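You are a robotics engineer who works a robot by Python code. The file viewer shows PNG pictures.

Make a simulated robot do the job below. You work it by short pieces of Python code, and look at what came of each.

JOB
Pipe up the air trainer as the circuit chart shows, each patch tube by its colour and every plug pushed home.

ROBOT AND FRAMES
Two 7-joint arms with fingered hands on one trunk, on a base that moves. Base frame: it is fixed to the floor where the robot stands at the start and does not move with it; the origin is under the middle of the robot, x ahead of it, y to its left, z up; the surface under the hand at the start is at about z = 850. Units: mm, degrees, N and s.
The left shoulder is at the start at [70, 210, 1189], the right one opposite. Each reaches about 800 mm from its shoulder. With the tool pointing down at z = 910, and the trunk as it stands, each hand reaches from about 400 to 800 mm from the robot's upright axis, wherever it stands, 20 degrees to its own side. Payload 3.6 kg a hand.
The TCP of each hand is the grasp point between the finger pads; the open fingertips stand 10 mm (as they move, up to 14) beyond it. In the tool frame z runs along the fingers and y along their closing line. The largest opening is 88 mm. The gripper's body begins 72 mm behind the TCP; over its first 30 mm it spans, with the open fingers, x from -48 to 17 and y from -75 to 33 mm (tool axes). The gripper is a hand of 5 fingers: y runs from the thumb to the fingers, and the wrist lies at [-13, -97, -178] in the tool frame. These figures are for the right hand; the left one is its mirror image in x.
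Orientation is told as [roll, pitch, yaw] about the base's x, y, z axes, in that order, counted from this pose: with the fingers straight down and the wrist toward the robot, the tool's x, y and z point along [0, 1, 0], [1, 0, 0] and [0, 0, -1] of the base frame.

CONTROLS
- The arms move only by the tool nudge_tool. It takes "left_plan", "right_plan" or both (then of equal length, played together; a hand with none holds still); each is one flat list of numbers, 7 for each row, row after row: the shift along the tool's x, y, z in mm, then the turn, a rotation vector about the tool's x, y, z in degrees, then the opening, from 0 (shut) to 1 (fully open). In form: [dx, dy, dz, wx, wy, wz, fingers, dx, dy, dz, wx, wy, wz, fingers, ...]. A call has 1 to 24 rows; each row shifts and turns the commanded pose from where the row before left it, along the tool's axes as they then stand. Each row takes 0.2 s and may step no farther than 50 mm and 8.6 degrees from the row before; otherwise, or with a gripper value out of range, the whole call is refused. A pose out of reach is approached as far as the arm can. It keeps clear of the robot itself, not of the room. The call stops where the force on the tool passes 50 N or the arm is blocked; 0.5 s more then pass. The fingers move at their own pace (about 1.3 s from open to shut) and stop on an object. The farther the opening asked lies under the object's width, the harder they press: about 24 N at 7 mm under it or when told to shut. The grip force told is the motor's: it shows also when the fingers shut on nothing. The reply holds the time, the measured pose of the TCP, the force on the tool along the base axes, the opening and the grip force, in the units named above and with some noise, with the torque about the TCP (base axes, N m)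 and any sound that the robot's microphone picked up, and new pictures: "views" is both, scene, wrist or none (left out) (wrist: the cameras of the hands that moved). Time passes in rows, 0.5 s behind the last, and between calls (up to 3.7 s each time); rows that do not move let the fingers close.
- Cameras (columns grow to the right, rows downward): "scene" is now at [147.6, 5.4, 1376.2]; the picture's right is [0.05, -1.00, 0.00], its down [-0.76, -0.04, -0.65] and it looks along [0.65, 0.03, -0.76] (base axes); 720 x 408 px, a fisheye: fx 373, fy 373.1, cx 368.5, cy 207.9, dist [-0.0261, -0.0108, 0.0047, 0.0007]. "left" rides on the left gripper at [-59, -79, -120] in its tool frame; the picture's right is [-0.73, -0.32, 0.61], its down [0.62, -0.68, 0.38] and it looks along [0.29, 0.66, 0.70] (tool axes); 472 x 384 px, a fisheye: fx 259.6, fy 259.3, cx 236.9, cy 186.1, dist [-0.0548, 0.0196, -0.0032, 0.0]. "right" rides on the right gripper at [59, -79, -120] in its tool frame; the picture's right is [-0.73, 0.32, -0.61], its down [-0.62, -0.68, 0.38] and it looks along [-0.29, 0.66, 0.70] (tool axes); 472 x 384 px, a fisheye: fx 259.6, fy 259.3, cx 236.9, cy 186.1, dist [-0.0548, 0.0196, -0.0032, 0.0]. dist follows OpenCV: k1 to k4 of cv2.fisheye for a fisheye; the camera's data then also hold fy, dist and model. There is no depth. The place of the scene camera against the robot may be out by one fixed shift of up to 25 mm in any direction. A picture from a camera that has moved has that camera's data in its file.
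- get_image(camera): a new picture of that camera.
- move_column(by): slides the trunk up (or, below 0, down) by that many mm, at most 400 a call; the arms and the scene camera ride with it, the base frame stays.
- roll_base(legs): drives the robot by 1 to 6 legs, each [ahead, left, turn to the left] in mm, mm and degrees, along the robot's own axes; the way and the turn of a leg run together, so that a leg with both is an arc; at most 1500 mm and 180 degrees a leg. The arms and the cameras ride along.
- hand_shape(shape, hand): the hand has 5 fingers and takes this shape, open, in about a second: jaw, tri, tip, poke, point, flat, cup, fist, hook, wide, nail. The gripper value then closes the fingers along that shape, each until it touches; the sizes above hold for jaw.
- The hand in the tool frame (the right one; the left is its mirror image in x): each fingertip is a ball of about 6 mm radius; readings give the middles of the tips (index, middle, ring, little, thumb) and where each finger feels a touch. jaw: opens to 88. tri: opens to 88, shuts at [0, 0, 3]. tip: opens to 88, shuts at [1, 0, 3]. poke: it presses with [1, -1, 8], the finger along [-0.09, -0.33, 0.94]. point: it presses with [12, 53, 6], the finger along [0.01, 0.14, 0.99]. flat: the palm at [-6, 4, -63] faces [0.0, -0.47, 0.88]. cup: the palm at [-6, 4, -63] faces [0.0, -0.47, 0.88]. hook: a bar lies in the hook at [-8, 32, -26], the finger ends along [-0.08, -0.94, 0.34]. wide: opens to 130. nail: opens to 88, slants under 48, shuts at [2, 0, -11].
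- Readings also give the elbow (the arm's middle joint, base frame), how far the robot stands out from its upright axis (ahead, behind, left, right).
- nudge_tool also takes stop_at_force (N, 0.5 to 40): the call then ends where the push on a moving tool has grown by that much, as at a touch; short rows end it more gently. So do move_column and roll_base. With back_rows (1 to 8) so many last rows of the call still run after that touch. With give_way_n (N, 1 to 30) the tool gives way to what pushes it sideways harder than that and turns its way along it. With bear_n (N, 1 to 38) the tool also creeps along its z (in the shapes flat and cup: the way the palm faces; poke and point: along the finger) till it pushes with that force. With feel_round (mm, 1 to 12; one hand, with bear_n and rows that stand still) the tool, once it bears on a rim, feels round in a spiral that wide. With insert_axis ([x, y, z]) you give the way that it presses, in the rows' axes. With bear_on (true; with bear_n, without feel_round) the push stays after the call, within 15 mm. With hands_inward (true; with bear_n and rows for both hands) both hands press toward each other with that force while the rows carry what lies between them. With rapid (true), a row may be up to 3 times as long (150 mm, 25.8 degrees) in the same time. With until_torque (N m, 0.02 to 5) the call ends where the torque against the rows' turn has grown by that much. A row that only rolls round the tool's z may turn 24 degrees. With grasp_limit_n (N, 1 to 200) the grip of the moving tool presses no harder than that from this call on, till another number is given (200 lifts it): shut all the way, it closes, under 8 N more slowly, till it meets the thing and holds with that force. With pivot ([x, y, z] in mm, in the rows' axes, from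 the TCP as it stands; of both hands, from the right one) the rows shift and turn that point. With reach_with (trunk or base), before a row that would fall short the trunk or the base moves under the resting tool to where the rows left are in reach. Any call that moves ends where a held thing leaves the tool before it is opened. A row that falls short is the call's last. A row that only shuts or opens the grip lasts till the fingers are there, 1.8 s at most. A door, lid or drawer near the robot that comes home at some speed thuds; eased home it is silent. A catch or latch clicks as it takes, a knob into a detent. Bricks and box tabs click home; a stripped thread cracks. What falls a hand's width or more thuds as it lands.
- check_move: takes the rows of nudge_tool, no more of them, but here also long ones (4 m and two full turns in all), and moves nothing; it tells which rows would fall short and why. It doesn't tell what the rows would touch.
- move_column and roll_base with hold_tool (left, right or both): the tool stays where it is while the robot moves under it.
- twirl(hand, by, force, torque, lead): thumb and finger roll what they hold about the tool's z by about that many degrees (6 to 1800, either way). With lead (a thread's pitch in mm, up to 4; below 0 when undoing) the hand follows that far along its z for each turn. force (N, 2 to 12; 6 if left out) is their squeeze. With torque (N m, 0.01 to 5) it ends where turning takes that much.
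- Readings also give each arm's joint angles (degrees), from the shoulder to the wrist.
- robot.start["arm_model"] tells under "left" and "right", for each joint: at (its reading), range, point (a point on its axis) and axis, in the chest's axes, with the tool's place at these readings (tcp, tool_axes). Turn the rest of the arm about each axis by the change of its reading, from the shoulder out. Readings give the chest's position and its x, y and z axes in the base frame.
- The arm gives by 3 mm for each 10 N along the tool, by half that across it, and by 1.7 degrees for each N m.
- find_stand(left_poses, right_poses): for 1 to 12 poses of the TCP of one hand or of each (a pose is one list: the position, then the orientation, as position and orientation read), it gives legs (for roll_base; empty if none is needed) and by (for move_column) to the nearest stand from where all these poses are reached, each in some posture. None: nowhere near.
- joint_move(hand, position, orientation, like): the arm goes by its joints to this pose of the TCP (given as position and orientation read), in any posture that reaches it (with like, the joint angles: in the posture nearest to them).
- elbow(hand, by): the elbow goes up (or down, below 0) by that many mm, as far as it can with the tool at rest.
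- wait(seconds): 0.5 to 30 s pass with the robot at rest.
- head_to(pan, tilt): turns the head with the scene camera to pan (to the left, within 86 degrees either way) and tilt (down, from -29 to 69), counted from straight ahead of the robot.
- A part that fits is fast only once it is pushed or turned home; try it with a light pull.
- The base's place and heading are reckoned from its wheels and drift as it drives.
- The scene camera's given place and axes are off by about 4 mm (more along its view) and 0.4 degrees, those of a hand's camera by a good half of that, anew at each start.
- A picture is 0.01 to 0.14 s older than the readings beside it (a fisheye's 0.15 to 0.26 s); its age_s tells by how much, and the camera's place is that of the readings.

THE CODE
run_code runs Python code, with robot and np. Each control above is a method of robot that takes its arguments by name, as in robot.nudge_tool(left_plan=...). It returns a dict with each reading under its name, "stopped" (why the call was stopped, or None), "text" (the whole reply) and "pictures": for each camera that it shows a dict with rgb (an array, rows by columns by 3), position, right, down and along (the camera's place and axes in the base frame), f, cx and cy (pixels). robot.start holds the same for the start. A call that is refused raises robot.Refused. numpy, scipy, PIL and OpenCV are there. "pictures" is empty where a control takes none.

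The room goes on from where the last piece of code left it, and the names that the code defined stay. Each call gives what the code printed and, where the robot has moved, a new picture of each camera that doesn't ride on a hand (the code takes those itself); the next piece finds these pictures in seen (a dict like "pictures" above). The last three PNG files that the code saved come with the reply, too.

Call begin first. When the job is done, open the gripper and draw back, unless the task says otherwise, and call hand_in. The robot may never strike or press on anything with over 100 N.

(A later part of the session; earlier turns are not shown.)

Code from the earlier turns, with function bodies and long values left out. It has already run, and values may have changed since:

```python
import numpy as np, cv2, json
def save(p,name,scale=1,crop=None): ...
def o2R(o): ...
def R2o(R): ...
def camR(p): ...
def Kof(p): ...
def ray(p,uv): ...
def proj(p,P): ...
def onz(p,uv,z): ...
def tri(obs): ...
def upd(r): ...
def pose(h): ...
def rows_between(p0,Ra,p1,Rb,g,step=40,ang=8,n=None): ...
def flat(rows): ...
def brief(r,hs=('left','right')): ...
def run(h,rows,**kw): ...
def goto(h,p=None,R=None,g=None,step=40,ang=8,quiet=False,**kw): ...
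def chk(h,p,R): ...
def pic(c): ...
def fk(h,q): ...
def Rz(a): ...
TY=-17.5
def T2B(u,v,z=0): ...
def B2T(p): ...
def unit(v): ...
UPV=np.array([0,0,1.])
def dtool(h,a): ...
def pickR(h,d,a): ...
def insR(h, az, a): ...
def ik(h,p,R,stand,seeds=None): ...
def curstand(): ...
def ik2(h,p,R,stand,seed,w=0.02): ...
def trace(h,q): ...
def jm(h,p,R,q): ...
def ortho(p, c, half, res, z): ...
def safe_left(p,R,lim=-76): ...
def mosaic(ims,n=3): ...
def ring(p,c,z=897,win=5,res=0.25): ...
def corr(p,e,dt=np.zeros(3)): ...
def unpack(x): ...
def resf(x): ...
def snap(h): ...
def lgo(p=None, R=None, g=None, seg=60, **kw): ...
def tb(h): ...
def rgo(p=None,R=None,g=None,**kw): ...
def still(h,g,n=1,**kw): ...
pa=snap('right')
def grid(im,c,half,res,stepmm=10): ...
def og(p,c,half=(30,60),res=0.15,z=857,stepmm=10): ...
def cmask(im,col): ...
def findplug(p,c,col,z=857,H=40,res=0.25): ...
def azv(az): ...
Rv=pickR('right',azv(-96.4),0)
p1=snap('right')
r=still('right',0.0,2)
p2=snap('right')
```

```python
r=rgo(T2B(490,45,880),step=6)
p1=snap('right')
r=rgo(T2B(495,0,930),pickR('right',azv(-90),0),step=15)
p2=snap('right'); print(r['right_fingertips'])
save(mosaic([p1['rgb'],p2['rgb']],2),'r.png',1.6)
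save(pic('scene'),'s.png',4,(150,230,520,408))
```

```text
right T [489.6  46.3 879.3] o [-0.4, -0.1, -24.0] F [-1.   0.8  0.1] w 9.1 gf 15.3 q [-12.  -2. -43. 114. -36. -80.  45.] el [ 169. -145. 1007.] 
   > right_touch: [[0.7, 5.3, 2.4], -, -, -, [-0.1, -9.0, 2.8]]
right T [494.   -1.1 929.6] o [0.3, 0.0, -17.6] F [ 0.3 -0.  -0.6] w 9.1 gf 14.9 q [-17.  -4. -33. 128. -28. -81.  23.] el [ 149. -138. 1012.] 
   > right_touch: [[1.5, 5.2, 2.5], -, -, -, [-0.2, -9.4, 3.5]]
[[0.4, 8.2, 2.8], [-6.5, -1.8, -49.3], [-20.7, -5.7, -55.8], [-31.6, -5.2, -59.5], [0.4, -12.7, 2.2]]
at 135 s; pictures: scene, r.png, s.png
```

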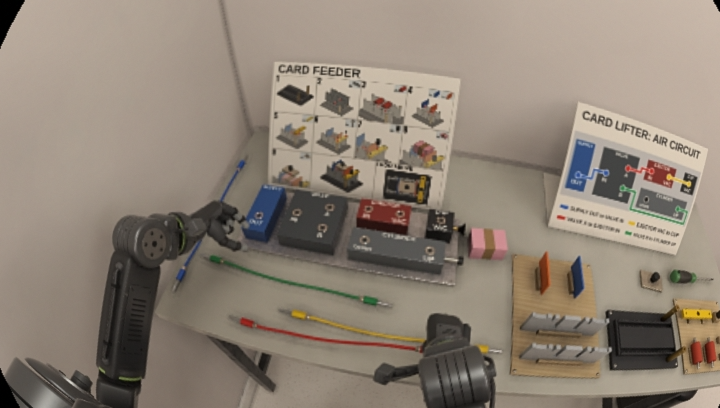

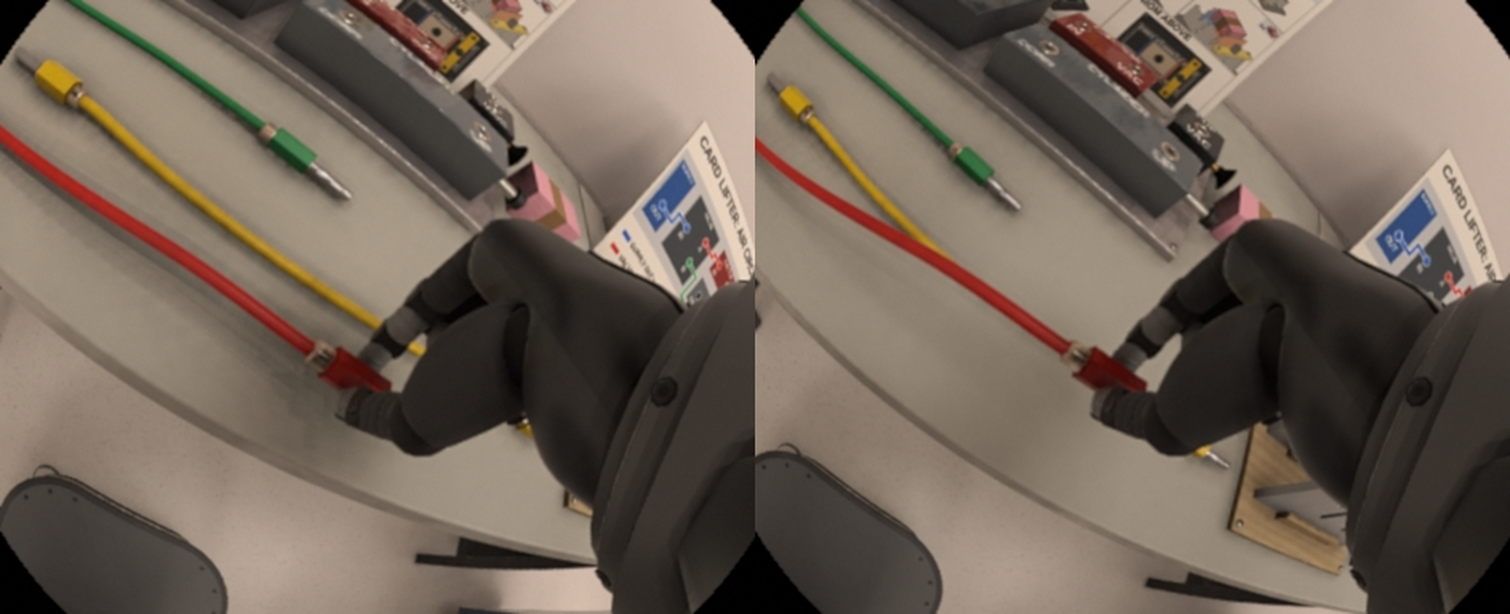

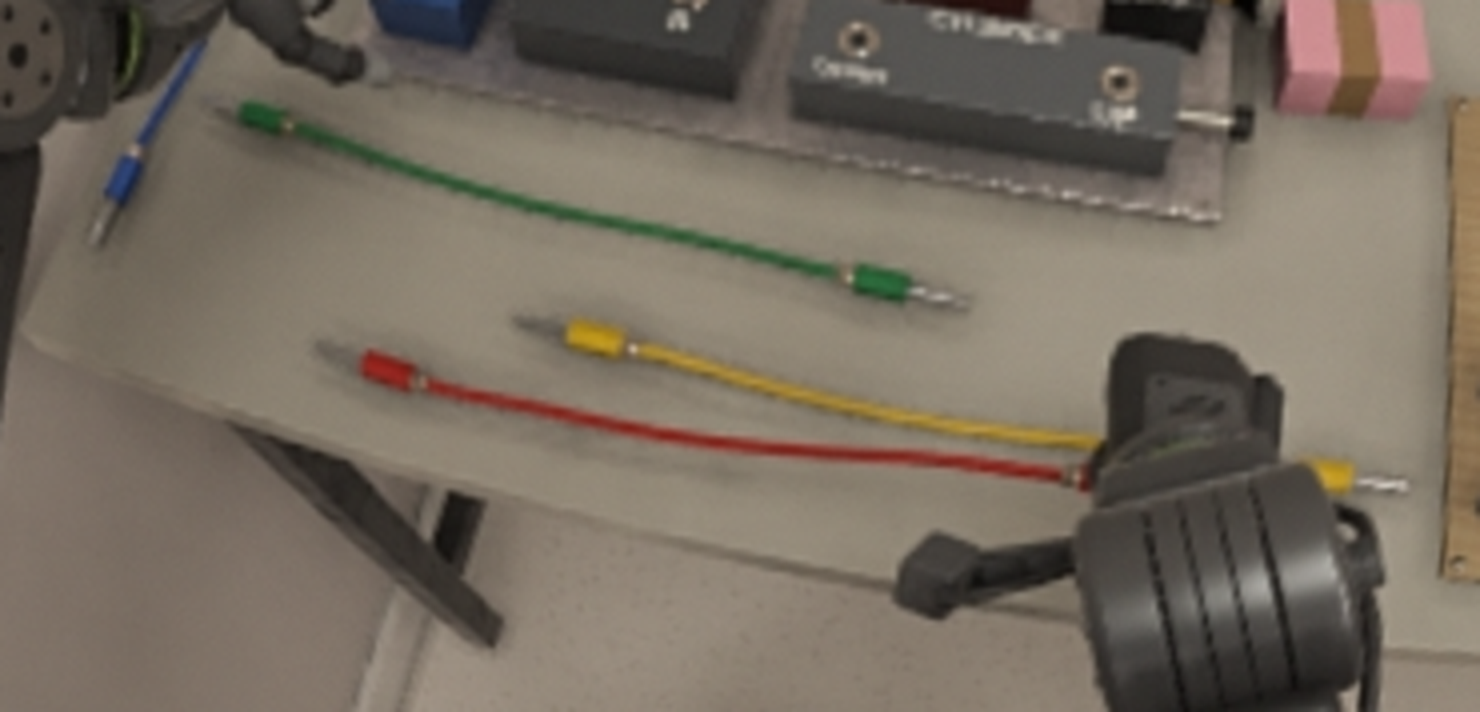

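```python
r=rgo(T2B(490,-92,880),step=20)
r=rgo(T2B(490,-95,855),step=3,stop_at_force=2.5)
r=still('right',0.32)
r=rgo(T2B(490,-95,890),step=10)
chk('right',T2B(490,-95,880),pickR('right',azv(-90),48))
r=rgo(T2B(490,-95,890),pickR('right',azv(-90),24))
pa=snap('right'); print(findplug(pa,(490,-95),'red'))
save(pa,'r.png',1.6); save(og(pa,(505,-95),(40,60)),'o.png')
```

```text
right T [491.9 -91.2 880. ] o [0.3, 0.0, -17.7] F [ 0.1 -0.5 -0.5] w 9.1 gf 15.1 q [-21.  13. -22. 128. -13. -70.  28.] el [ 136. -232. 1020.] 
   > right_touch: [[0.7, 4.9, 2.1], -, -, -, [0.6, -8.9, 3.6]]
right T [489.7 -94.5 860.2] o [0.2, 0.0, -17.7] F [-0.9 -0.2 -0.2] w 9.0 gf 14.6 q [-22.  14. -22. 125. -13. -66.  29.] el [ 130. -235. 1023.] stopped in row 9 (right hand): the force on the tool changed by as much as was asked; the commanded pose now lies on the row's line, as far along as the tool got
   > right_touch: [[0.7, 5.8, 2.7], -, -, -, [0.4, -8.2, 3.0]]
right T [489.6 -94.3 860.4] o [0.2, 0.0, -17.7] F [-0.2  1.2  0.2] w 28.9 gf 0.1 q [-22.  14. -22. 124. -13. -66.  29.] el [ 130. -235. 1023.] 
right T [490.8 -95.6 889.5] o [0.2, 0.0, -17.7] F [-0.  -0.9  0.7] w 28.9 gf 0.1 q [-21.  14. -22. 130. -12. -72.  27.] el [ 133. -237. 1020.] 
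every row is in reach
right fingertips at the last pose, as now bent (base frame): [[457.0, -246.0, 878.0], [443.0, -212.0, 912.0], [439.0, -216.0, 928.0], [437.0, -218.0, 938.0], [418.0, -233.0, 879.0]]
right T [489.1 -94.7 891. ] o [-24.2, 0.1, -17.3] F [ 0.7 -0.8  0.6] w 28.9 gf 0.1 q [-18.   4. -32. 123. -42. -81.  20.] el [ 145. -179. 1009.] 
(array([489.2, -94. ]), np.float64(100.10529145517994), array([28.2, 16.4]))
at 144 s; pictures: scene, r.png, o.png
```

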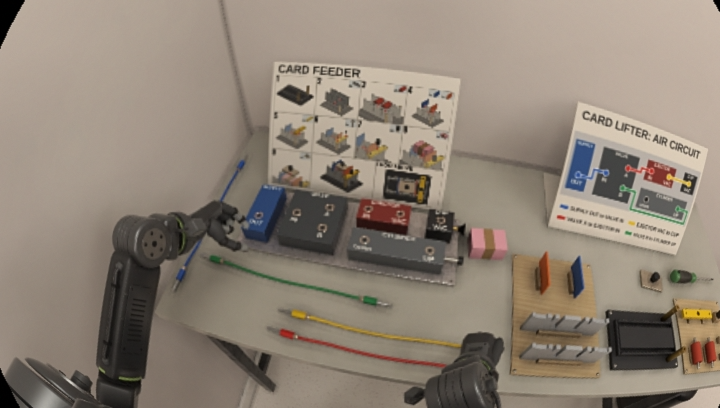

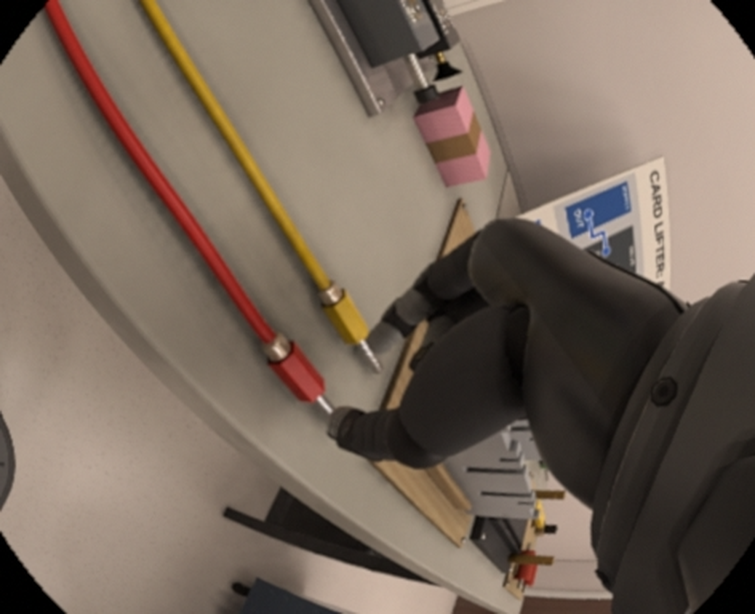

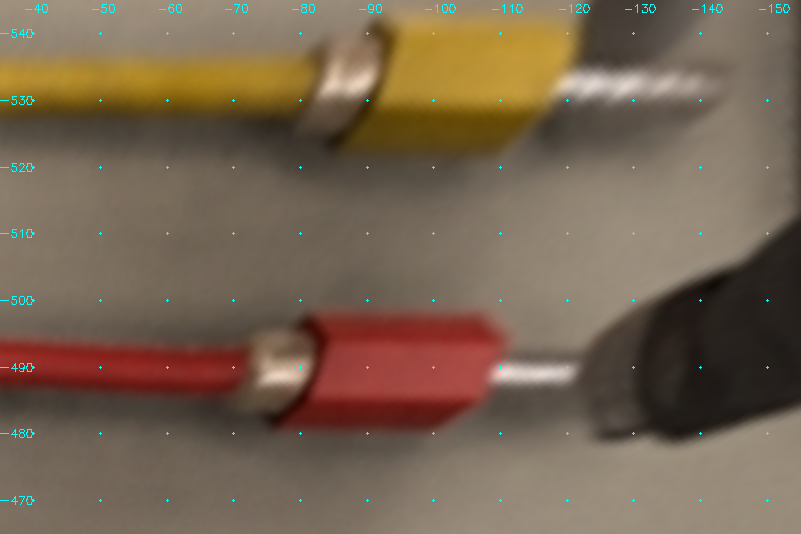

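```python
Rp=pickR('right',azv(-90),48)
r=rgo(T2B(491,-88,885),Rp)
r=rgo(T2B(491,-88,872),Rp)
p1=snap('right')
r=rgo(T2B(491,-88,853),Rp,step=3,stop_at_force=2.5)
p2=snap('right')
save(mosaic([p1['rgb'][150:350,130:370],p2['rgb'][150:350,130:370]],2),'r.png',3)
```

```text
right T [490.8 -88.5 883.6] o [-47.7, -0.2, -17.6] F [ 0.2  0.2 -0.3] w 28.9 gf 0.0 q [-17.  -6. -35. 107. -71. -81.  16.] el [ 147. -127. 1011.] 
right T [491.3 -87.2 874.4] o [-48.0, 0.0, -17.1] F [0.1 0.3 0.2] w 28.9 gf 0.1 q [-17.  -6. -35. 105. -71. -80.  18.] el [ 148. -125. 1010.] 
right T [491.3 -88.4 858. ] o [-48.0, 0.1, -17.6] F [ 0.4 -0.7  1.3] w 26.1 gf 0.1 q [-16.  -5. -36. 102. -70. -81.  21.] el [ 157. -131. 1012.] stopped in row 8 (right hand): the force on the tool changed by as much as was asked; the commanded pose now lies on the row's line, as far along as the tool got
   > right_touch: [-, -, -, -, [3.0, -23.3, 10.2]]
at 149 s; pictures: scene, r.png
```

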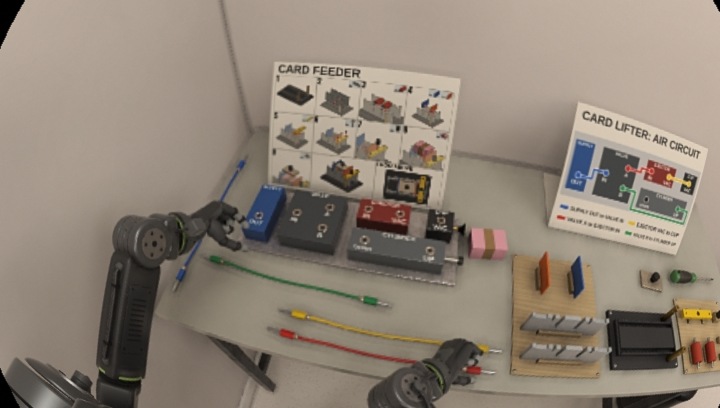

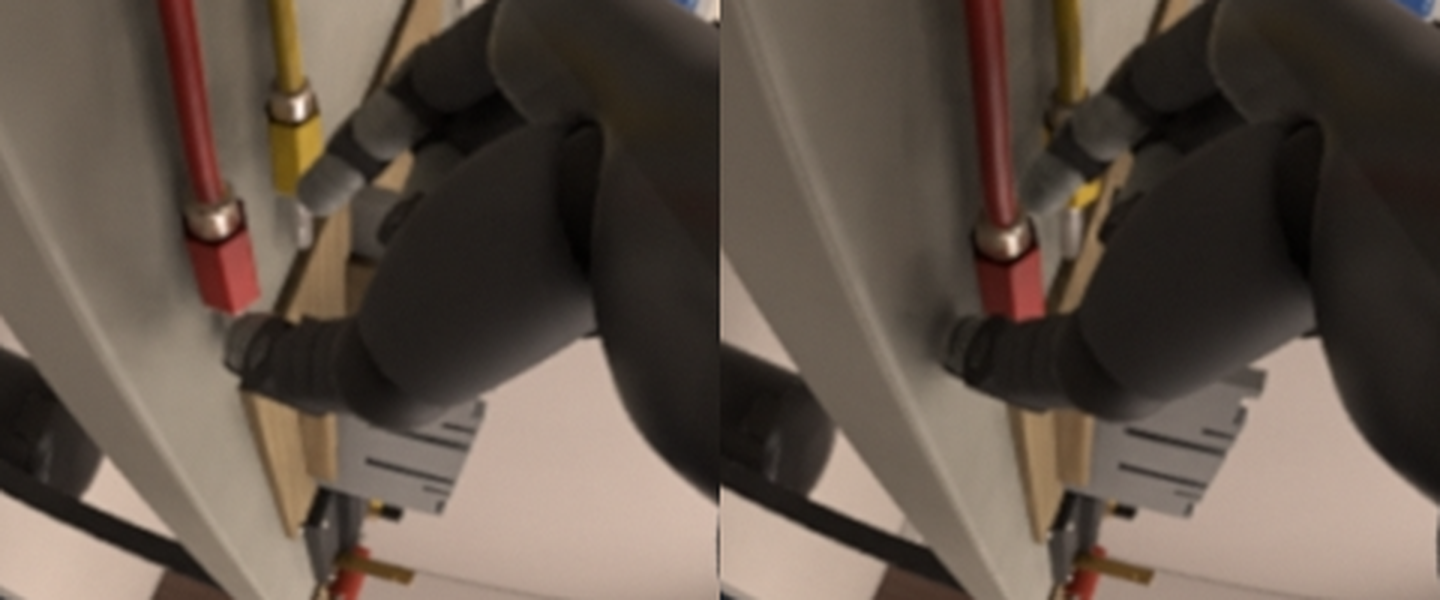

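```python
r=still('right',0.0,grasp_limit_n=12); print(r['right_fingertips'])
p1=snap('right')
r=still('right',0.0,3,grasp_limit_n=22); print(r['right_fingertips'])
r=rgo(T2B(491,-88,880),Rp,step=6); print(r['right_fingertips'])
p2=snap('right')
save(mosaic([p1['rgb'][150:350,130:370],p2['rgb'][150:350,130:370]],2),'r.png',3)
```

```text
right T [491.4 -87.9 858.5] o [-48.0, 0.0, -17.6] F [1.4 0.6 2.3] w 3.6 gf 7.9 q [-16.  -5. -36. 102. -70. -81.  21.] el [ 157. -131. 1012.] 
   > right_touch: [[1.6, 10.4, 8.0], -, -, -, [0.0, -5.9, 4.2]]
[[0.4, 11.5, 5.1], [-7.1, -3.1, -40.1], [-21.0, -5.7, -46.9], [-30.0, -7.3, -52.4], [-0.2, -12.9, 2.9]]
right T [491.5 -88.8 860. ] o [-48.2, -0.1, -17.6] F [-0.2 -1.   5.3] w 7.2 gf 15.2 q [-16.  -5. -36. 102. -70. -81.  21.] el [ 157. -131. 1012.] 
   > right_touch: [[2.3, 8.8, 6.1], -, -, -, [2.7, -7.3, 3.5]]
[[2.1, 10.4, 4.2], [-7.0, -1.6, -50.6], [-21.3, -3.3, -54.4], [-31.3, -5.0, -59.9], [0.8, -10.7, 3.3]]
right T [491.2 -88.  878.7] o [-48.1, 0.1, -17.6] F [0.5 0.4 0.5] w 8.3 gf 9.7 q [-17.  -6. -35. 105. -71. -81.  17.] el [ 147. -125. 1013.] 
   > right_touch: [[-0.7, 7.1, 2.8], -, -, -, [1.6, -5.7, 3.3]]
[[0.6, 10.0, 3.1], [-7.0, -1.6, -50.6], [-21.3, -3.3, -54.4], [-31.3, -5.0, -59.9], [1.2, -8.9, 2.3]]
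at 153 s; pictures: scene, r.png
```

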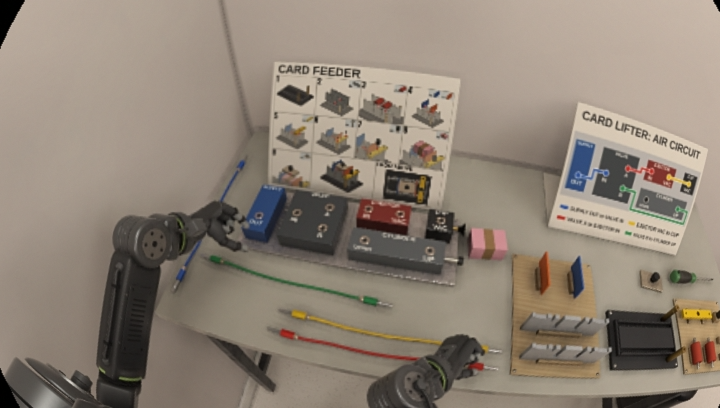

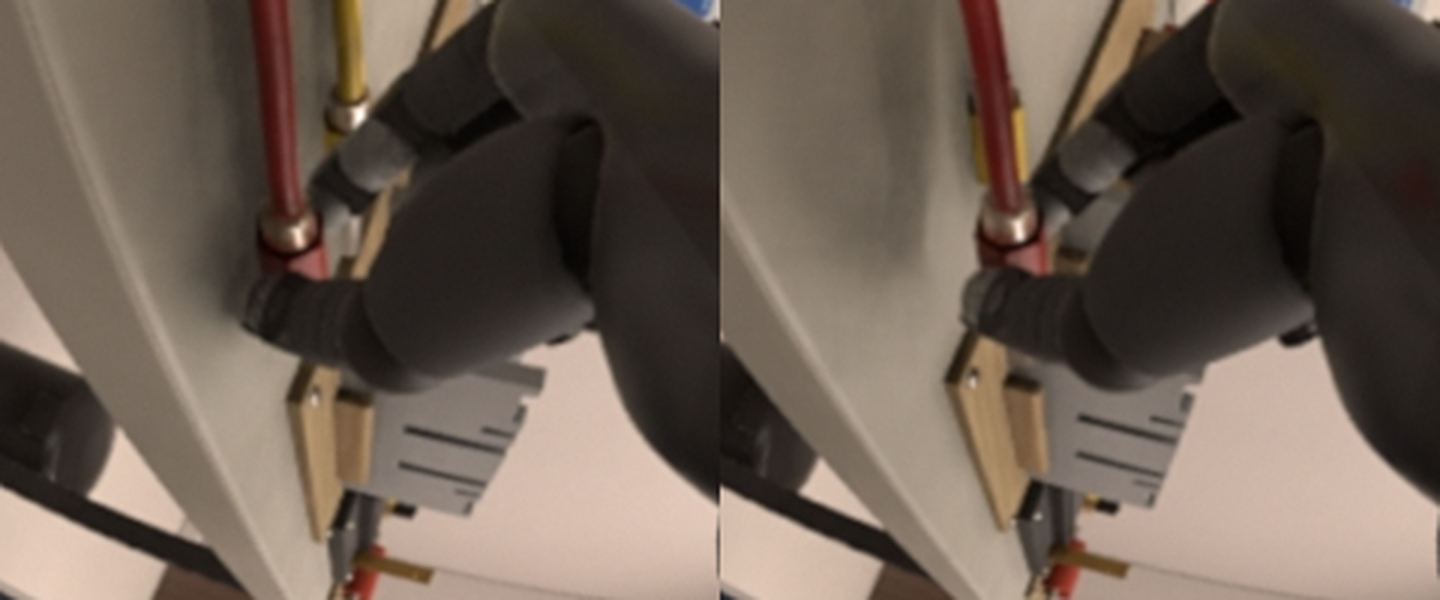

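```python
r=rgo(T2B(495,-70,900),pickR('right',azv(-90),18),step=10,ang=5); print(r['right_fingertips'])
r=rgo(T2B(500,-40,915),pickR('right',azv(-90),-12),step=10,ang=5); print(r['right_fingertips'])
r=rgo(T2B(505,-10,920),insR('right',90,48),step=10,ang=5); print(r['right_fingertips'])
p2=snap('right'); save(p2,'r.png',2)
save(pic('scene'),'s.png',4,(230,230,560,408))
```

```text
right T [494.7 -68.6 900.3] o [-18.1, 0.2, -17.5] F [0.7 1.  0.4] w 8.6 gf 9.9 q [-19.  -2. -30. 124. -40. -79.  17.] el [ 139. -152. 1010.] 
   > right_touch: [[0.3, 7.1, 3.2], -, -, -, [1.1, -7.5, 3.3]]
[[2.0, 10.4, 2.7], [-7.0, -1.6, -50.6], [-21.3, -3.3, -54.4], [-31.3, -5.0, -59.9], [-0.5, -10.6, 1.6]]
right T [500.3 -40.2 915.2] o [12.3, 0.1, -17.5] F [-0.2 -0.1 -1.1] w 8.7 gf 9.8 q [-19.   7. -22. 131.  -5. -72.  26.] el [ 141. -198. 1010.] 
   > right_touch: [[1.2, 7.5, 3.3], -, -, -, [1.4, -6.9, 3.2]]
[[2.0, 10.4, 2.7], [-7.0, -1.6, -50.6], [-21.3, -3.3, -54.4], [-31.3, -5.0, -59.9], [-0.5, -10.6, 1.6]]
right T [506.3  -9.2 920.6] o [41.9, -0.4, -17.3] F [-0.3  0.1 -0.1] w 7.3 gf 9.9 q [-20.  18. -18. 124.  27. -48.  35.] el [ 142. -260. 1020.] 
   > right_touch: [[-0.7, 6.7, 3.7], -, -, -, [1.1, -6.2, 3.5]]
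[[1.0, 10.4, 3.0], [-6.9, -2.1, -48.7], [-21.3, -3.3, -54.4], [-31.3, -5.0, -59.9], [1.2, -11.4, 2.7]]
at 160 s; pictures: scene, r.png, s.png
```

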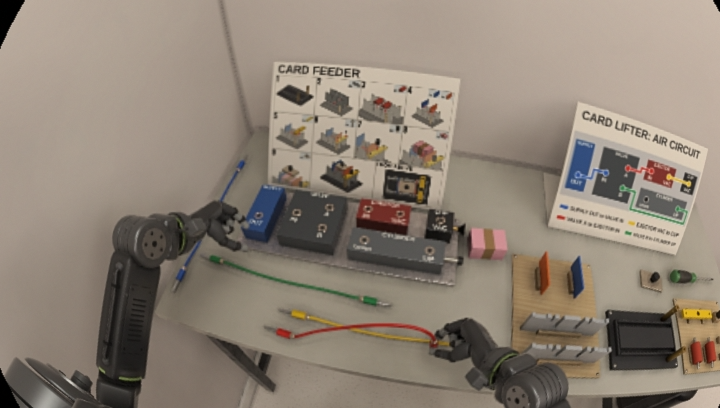

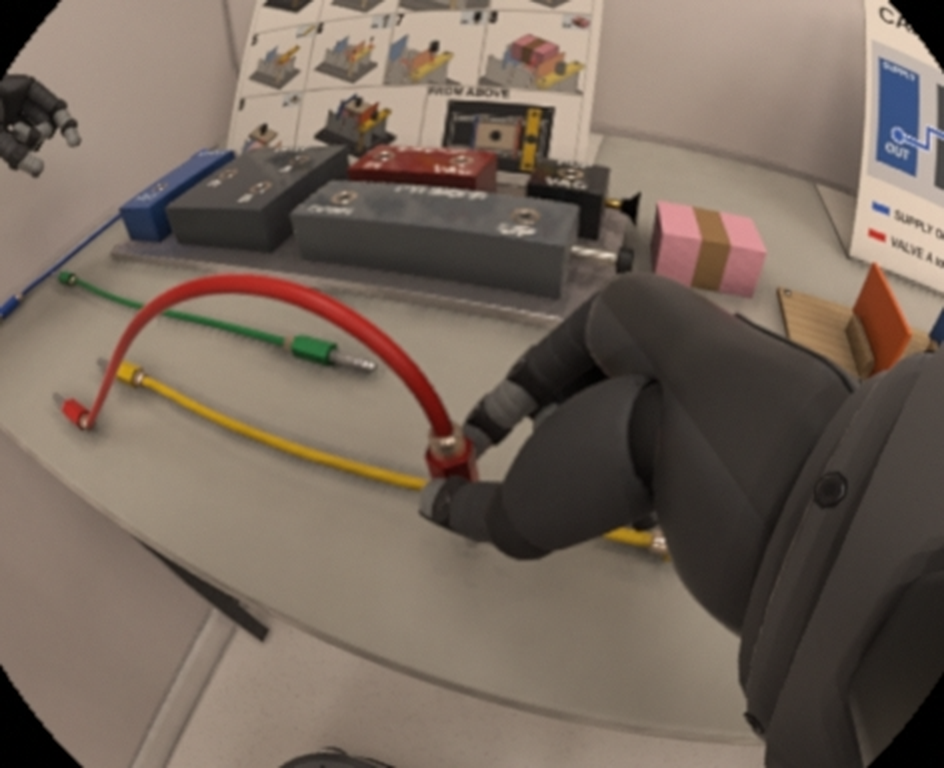

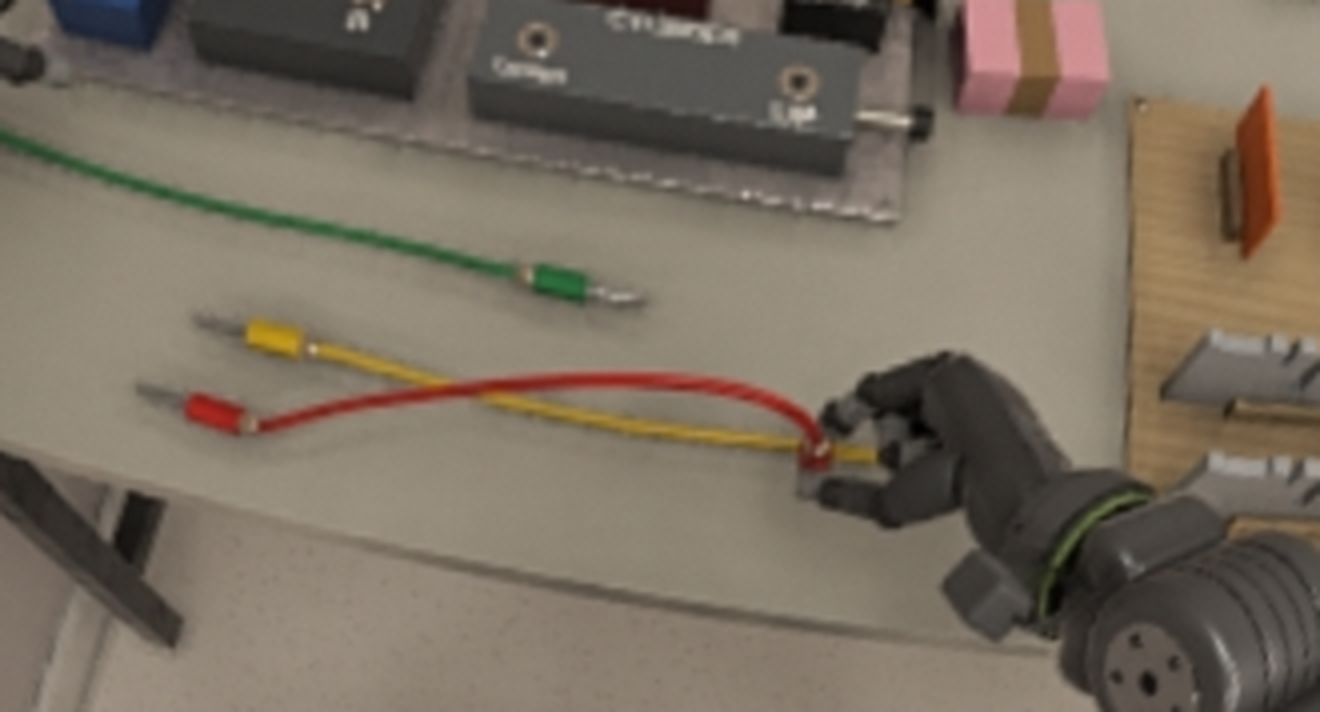

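```python
r=lgo(T2B(560,230,960),o2R([0,-15,TY-15]))
r=lgo(T2B(520,190,900),o2R([0,-5,TY-25]))
pl=snap('left'); save(pl,'l.png',2)
def look(p,P,half=40,px=600,up=UPV):
    # rectified view centred on P, 'half' mm either way at P's distance
    P=np.array(P,float); a=P-p['position']; D=np.linalg.norm(a); a/=D
    rt=unit(np.cross(a,up)); dn=np.cross(a,rt)
    s=np.linspace(-half,half,px); X,Y=np.meshgrid(s,s)
    Q=P+X[...,None]*rt+Y[...,None]*dn
    uv=proj(p,Q).astype(np.float32); im=cv2.remap(p['rgb'],uv[...,0],uv[...,1],cv2.INTER_CUBIC)
    def toim(W):
        W=np.array(W,float); d=W-p['position']; Q=p['position']+d*D/(d@a)-P
        return np.array([(Q@rt+half)/(2*half)*(px-1),(Q@dn+half)/(2*half)*(px-1)])
    def touv(xy): return proj(p,P+(xy[0]/(px-1)*2-1)*half*rt+(xy[1]/(px-1)*2-1)*half*dn)
    return im,toim,touv
im,toim,touv=look(pl,pose('right')[0]-[0,0,10],50); save(im,'z.png')
print(findplug(pl,(490,250),'red'))
```

```text
left T [558.4 231.9 959.6] o [0.0, -15.2, -32.4] F [-0.3  0.   0.3] w 33.1 gf 0.0 q [-17.  27.  -7. 133.  16. -57.  10.] el [ 160.  386. 1042.] 
   > right_touch: [[0.2, 5.7, 2.9], -, -, -, [1.2, -7.6, 3.2]]
left T [519.5 189.4 899.4] o [-0.1, -5.4, -42.7] F [-0.2  0.4 -0.1] w 33.1 gf 0.0 q [-16.  28. -16. 127.  18. -59.   5.] el [ 161.  383. 1038.] 
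   > right_touch: [[-0.5, 7.5, 3.2], -, -, -, [0.5, -5.4, 2.6]]
(array([493.1, 258.5]), np.float64(79.94565625852896), array([27.9, 15.4]))
at 166 s; pictures: scene, l.png, z.png
```

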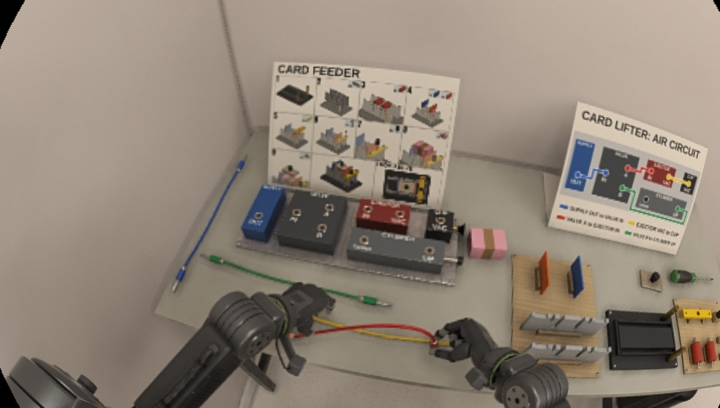

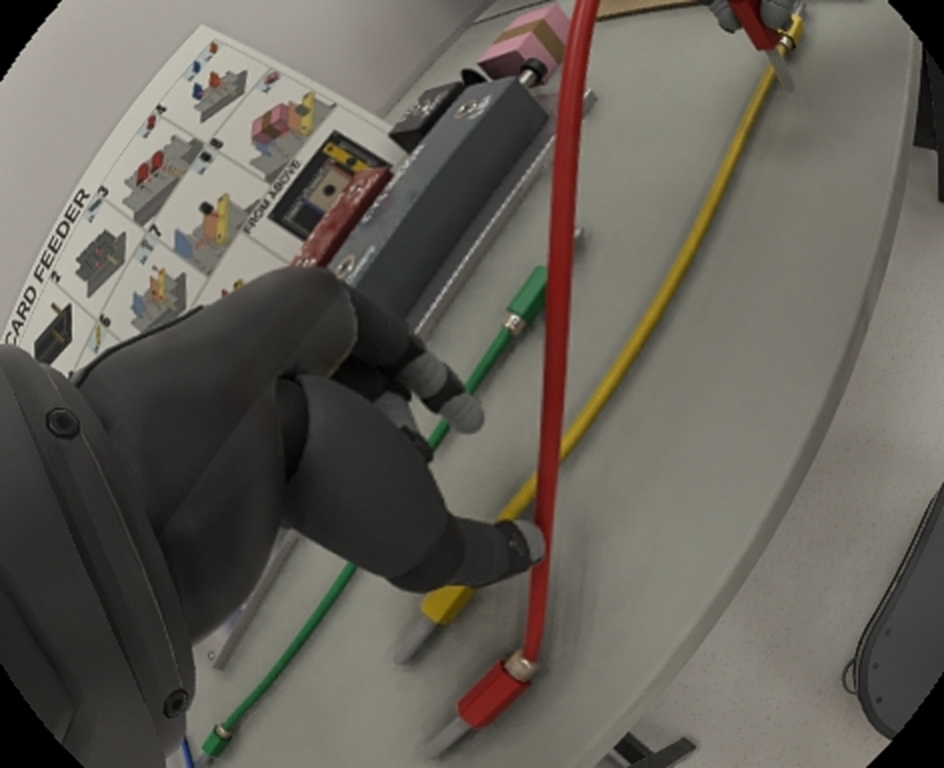

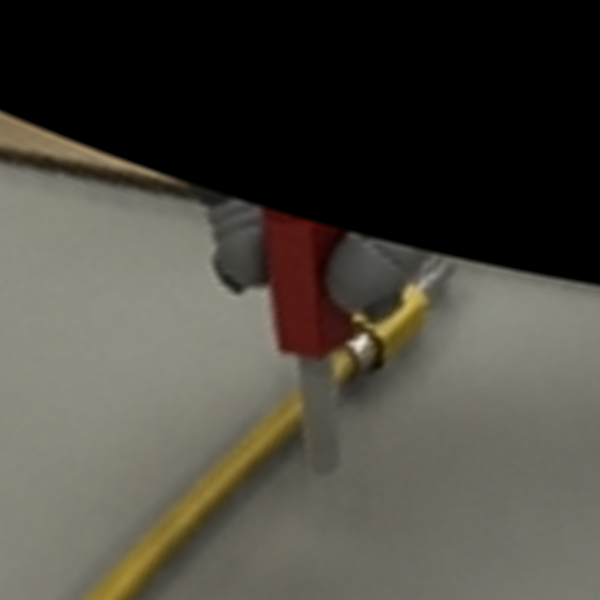

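```python
r=lgo(T2B(530,260,910),o2R([0,-5,TY-15]))
r=rgo(T2B(497,-45,900),pickR('right',azv(-90),-5),step=10,ang=5)
r=still('right',0.0,4,grasp_limit_n=20); print(r['right_fingertips'])
r=lgo(T2B(497,275,900),pickR('left',azv(80),15),g=0.32)
pl=snap('left'); save(pl,'l.png',2); print(findplug(pl,(490,250),'red')); save(og(pl,(505,255),(40,60)),'o.png')
```

```text
left T [529.8 258.2 909.1] o [-0.1, -5.0, -32.6] F [ 0.4  0.4 -0.1] w 33.1 gf 0.1 q [-20.  32.  -6. 128.  21. -59.  10.] el [ 151.  404. 1053.] 
   > right_touch: [[-0.1, 6.2, 3.9], -, -, -, [1.0, -5.7, 2.6]]
right T [494.4 -44.9 901.3] o [5.2, 0.1, -17.4] F [ 0.1 -1.  -0.8] w 8.0 gf 10.2 q [-16.  12. -29. 129. -13. -74.  33.] el [ 154. -221. 1012.] 
   > right_touch: [[0.0, 7.2, 3.1], -, -, -, [0.3, -5.0, 3.9]]
right T [494.4 -45.  901.3] o [5.2, 0.2, -17.3] F [ 0.4  0.1 -0.4] w 9.0 gf 8.7 q [-16.  12. -29. 129. -13. -74.  33.] el [ 154. -221. 1012.] 
   > right_touch: [[0.0, 6.3, 3.1], -, -, -, [-0.3, -7.2, 2.5]]
[[0.5, 8.7, 2.4], [-6.9, -2.1, -48.7], [-21.3, -3.3, -54.4], [-31.3, -5.0, -59.9], [-0.4, -11.2, 2.4]]
left T [497.5 276.7 901. ] o [15.2, -0.1, -27.3] F [-0.2 -0.8 -0.3] w 29.6 gf 0.0 q [-24.  26. -11. 132.  -4. -69.  13.] el [ 128.  373. 1044.] 
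   > right_touch: [[0.4, 5.8, 2.8], -, -, -, [-0.4, -6.4, 3.0]]
(array([493. , 257.6]), np.float64(79.94712522949793), array([27.5, 16.1]))
at 172 s; pictures: scene, l.png, o.png
```

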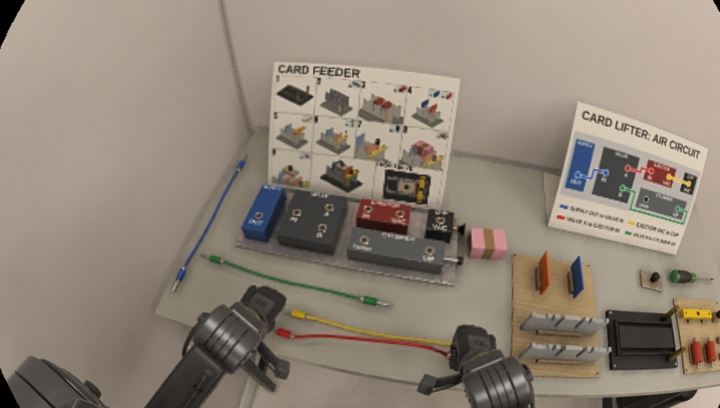

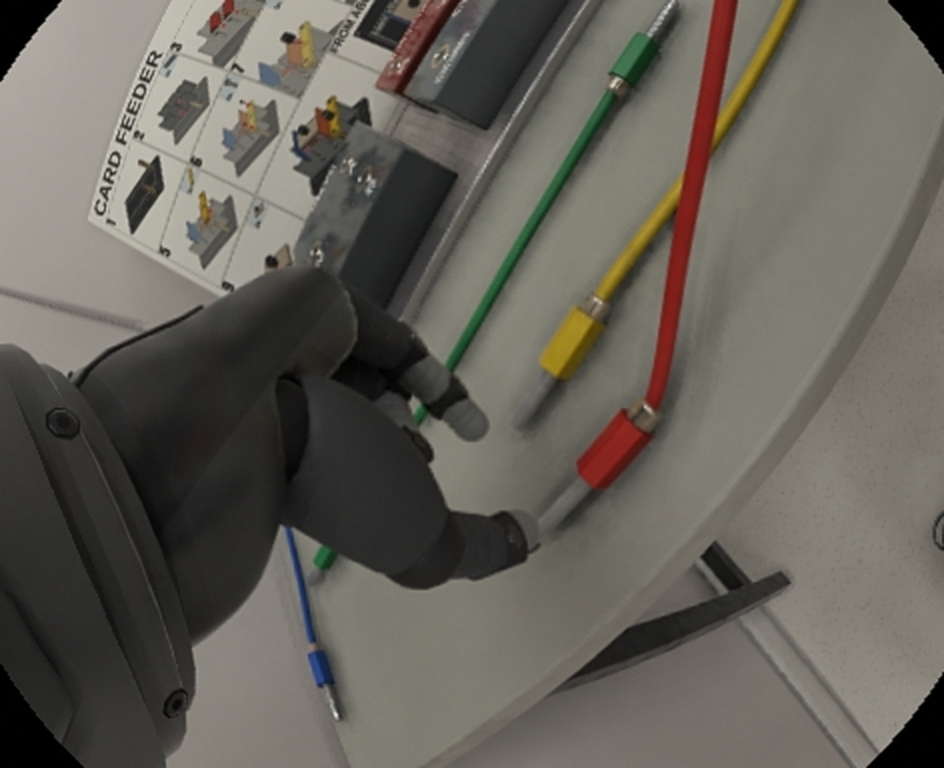

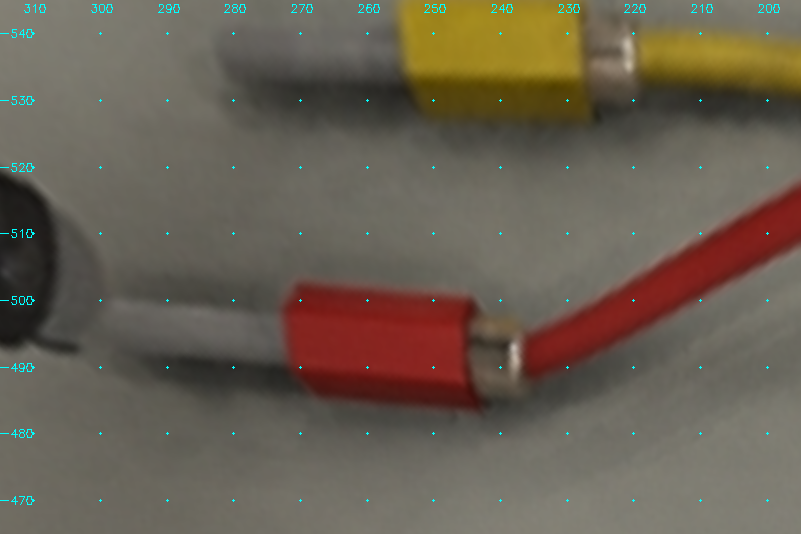

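```python
def HG(h): return lgo if h=='left' else rgo
def tiltpick(h,c,az,a=48,back=3,force=20,up=0.5,g=0.32,z0=885):
    go=HG(h); R=pickR(h,azv(az),a)
    P=T2B(c[0],c[1],857)-azv(az)*(back+2.8*np.sin(np.radians(a)))+R[:,1]*1.0
    go(P+[0,0,z0-857],R,g); go(P+[0,0,14],R)
    r=goto(h,P+[0,0,-4],R,quiet=True,step=3,stop_at_force=2.0); tb(h)
    p1=snap(h)
    if up: 
        d=pose(h)[1].T@np.array([0,0,up]); r=run(h,[list(d)+[0,0,0,g]])
    r=still(h,0.0,grasp_limit_n=force); r=still(h,0.0,3); print(r[h+'_fingertips'][0],r[h+'_fingertips'][4])
    p2=snap(h)
    x0=130 if h=='right' else 102
    save(mosaic([p1['rgb'][150:350,x0:x0+240],p2['rgb'][150:350,x0:x0+240]],2),'r.png',3)
    return r
chk('left',T2B(493,253,870),pickR('left',azv(85.5),48))
r=tiltpick('left',(493,257.5),85.5)
```

```text
every row is in reach
left fingertips at the last pose, as now bent (base frame): [[565.0, 86.0, 867.0], [534.0, 70.0, 900.0], [533.0, 74.0, 916.0], [533.0, 77.0, 926.0], [527.0, 101.0, 868.0]]
left T [493.7 252.2 884.7] o [48.2, -0.1, -22.0] F [ 0.2  0.3 -0.3] w 29.6 gf 0.1 q [-21.   8. -28. 117. -58. -75.  12.] el [ 127.  273. 1013.] 
   > right_touch: [[0.0, 7.4, 2.9], -, -, -, [0.0, -5.6, 3.3]]
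left T [493.1 253.5 872.1] o [48.1, -0.1, -22.1] F [-0.7  0.7  0.4] w 29.6 gf 0.2 q [-21.   8. -27. 115. -58. -73.  14.] el [ 129.  274. 1015.] 
   > right_touch: [[0.4, 6.4, 2.9], -, -, -, [-0.2, -6.1, 3.0]]
left T [496.  252.1 858.8] o [48.0, 0.0, -22.0] F [-0.3  0.   0.5] w 29.7 gf 0.1 q [-20.   8. -27. 112. -59. -72.  16.] el [ 134.  275. 1015.] stopped in row 7 (left hand): the force on the tool changed by as much as was asked; the commanded pose now lies on the row's line, as far along as the tool got
   > right_touch: [[0.4, 6.4, 3.1], -, -, -, [0.7, -7.4, 2.4]]
left T [495.1 251.3 859.6] o [48.0, 0.0, -22.0] F [-0.5  1.3  1.6] w 8.3 gf 20.2 q [-21.   8. -27. 112. -59. -72.  16.] el [ 132.  276. 1015.] 
   > left_touch: [[-0.6, 5.9, 3.0], -, -, -, [-0.7, -8.1, 3.0]]
   > right_touch: [[0.3, 7.3, 3.6], -, -, -, [1.2, -7.0, 3.3]]
left T [495.4 251.2 859.6] o [48.0, 0.0, -22.0] F [-0.9  0.8  0.9] w 8.3 gf 20.0 q [-20.   8. -27. 112. -59. -72.  16.] el [ 132.  276. 1015.] 
   > left_touch: [[-1.4, 6.0, 3.1], -, -, -, [-0.8, -8.4, 3.3]]
   > right_touch: [[0.5, 6.5, 3.7], -, -, -, [0.8, -7.2, 3.0]]
[-1.5, 8.5, 3.8] [-0.4, -12.3, 1.9]
at 182 s; pictures: scene, r.png
```

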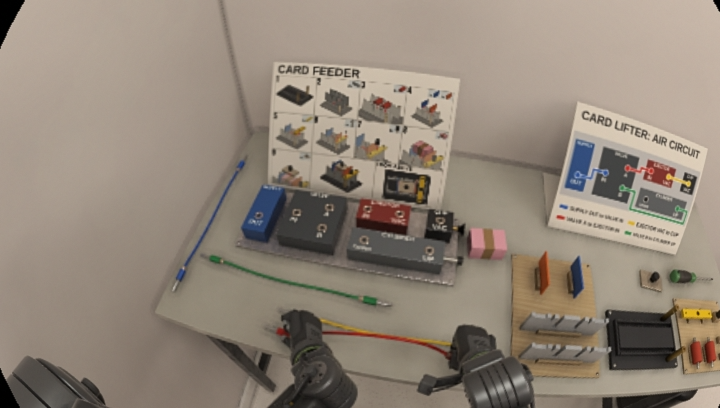

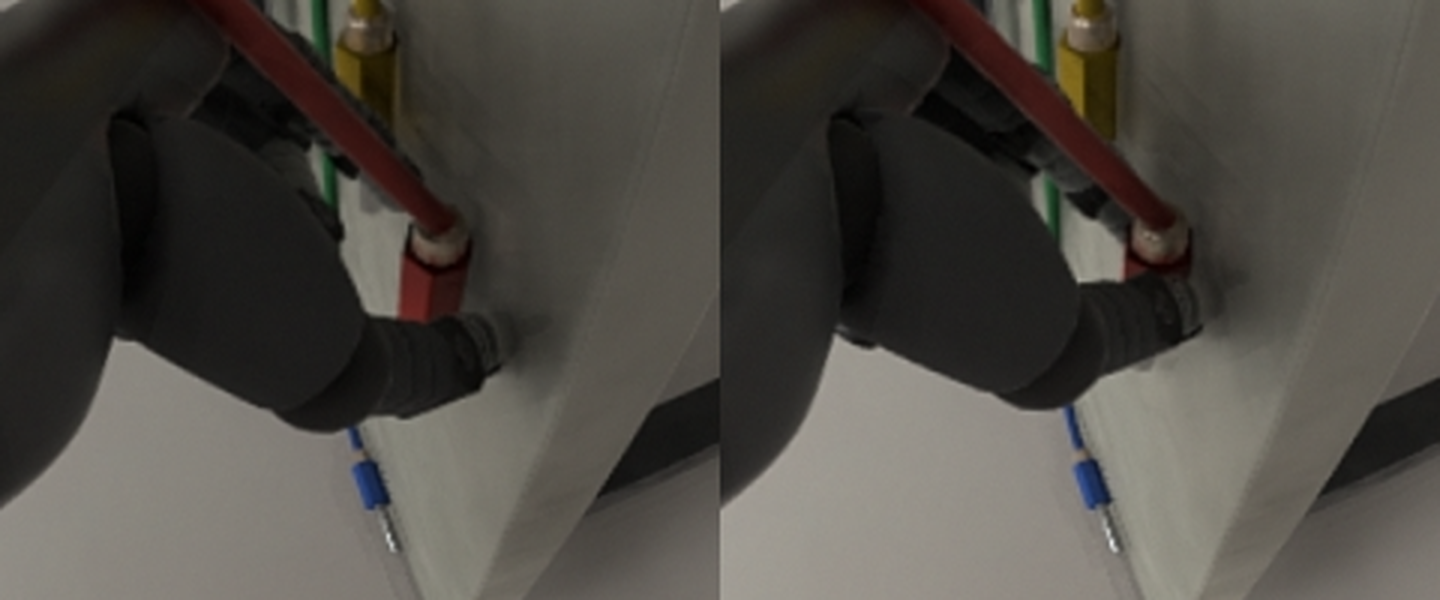

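```python
r=lgo(T2B(497,245,885),step=6)
r=lgo(T2B(505,215,915),pickR('left',azv(88),5),step=12,ang=6)
r=rgo(T2B(510,-30,925),insR('right',90,48),step=12,ang=6)
r=lgo(T2B(515,170,925),insR('left',-90,48),step=12,ang=6)
chk('right',T2B(784,158,912),insR('right',70,48))
pl=snap('left'); pr=snap('right')
save(mosaic([pl['rgb'],pr['rgb']],2),'r.png',1.6)
```

```text
left T [497.1 245.1 883.9] o [48.1, 0.0, -22.1] F [-0.4  0.2 -0.8] w 8.6 gf 20.5 q [-20.   6. -28. 116. -58. -75.  12.] el [ 131.  268. 1013.] 
   > left_touch: [[-1.0, 5.4, 2.5], -, -, -, [-4.2, -7.7, 2.2]]
   > right_touch: [[0.4, 7.1, 3.1], -, -, -, [0.2, -7.1, 3.4]]
left T [505.2 215.2 916.5] o [5.0, 0.1, -19.3] F [0.7 0.  0.4] w 8.5 gf 20.4 q [-20.  10. -12. 133.  -8. -76.  12.] el [ 139.  293. 1014.] 
   > left_touch: [[-0.3, 5.3, 3.0], -, -, -, [-0.7, -7.7, 1.0]]
   > right_touch: [[-0.1, 7.4, 3.3], -, -, -, [-0.8, -6.6, 3.2]]
right T [509.1 -29.9 924.9] o [42.0, -0.3, -17.7] F [ 0.3 -0.4 -0.3] w 9.1 gf 8.9 q [-20.  20. -15. 125.  31. -49.  33.] el [ 139. -273. 1029.] 
   > left_touch: [[0.6, 7.1, 3.8], -, -, -, [0.5, -8.0, 2.1]]
   > right_touch: [[0.1, 7.1, 2.5], -, -, -, [-0.4, -5.6, 2.5]]
left T [516.  169.9 923.8] o [-42.1, 0.2, -17.9] F [-0.4  0.4 -1.5] w 8.2 gf 19.6 q [-22.  15.   2. 123.  48. -57.  14.] el [ 130.  328. 1023.] 
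   > left_touch: [[0.1, 5.3, 3.4], -, -, -, [-1.8, -7.9, 2.3]]
   > right_touch: [[0.1, 7.4, 2.9], -, -, -, [-0.2, -7.4, 2.7]]
every row is in reach
right fingertips at the last pose, as now bent (base frame): [[805.0, -88.0, 909.0], [771.0, -113.0, 942.0], [760.0, -124.0, 937.0], [753.0, -132.0, 935.0], [787.0, -76.0, 909.0]]
at 194 s; pictures: scene, r.png
```

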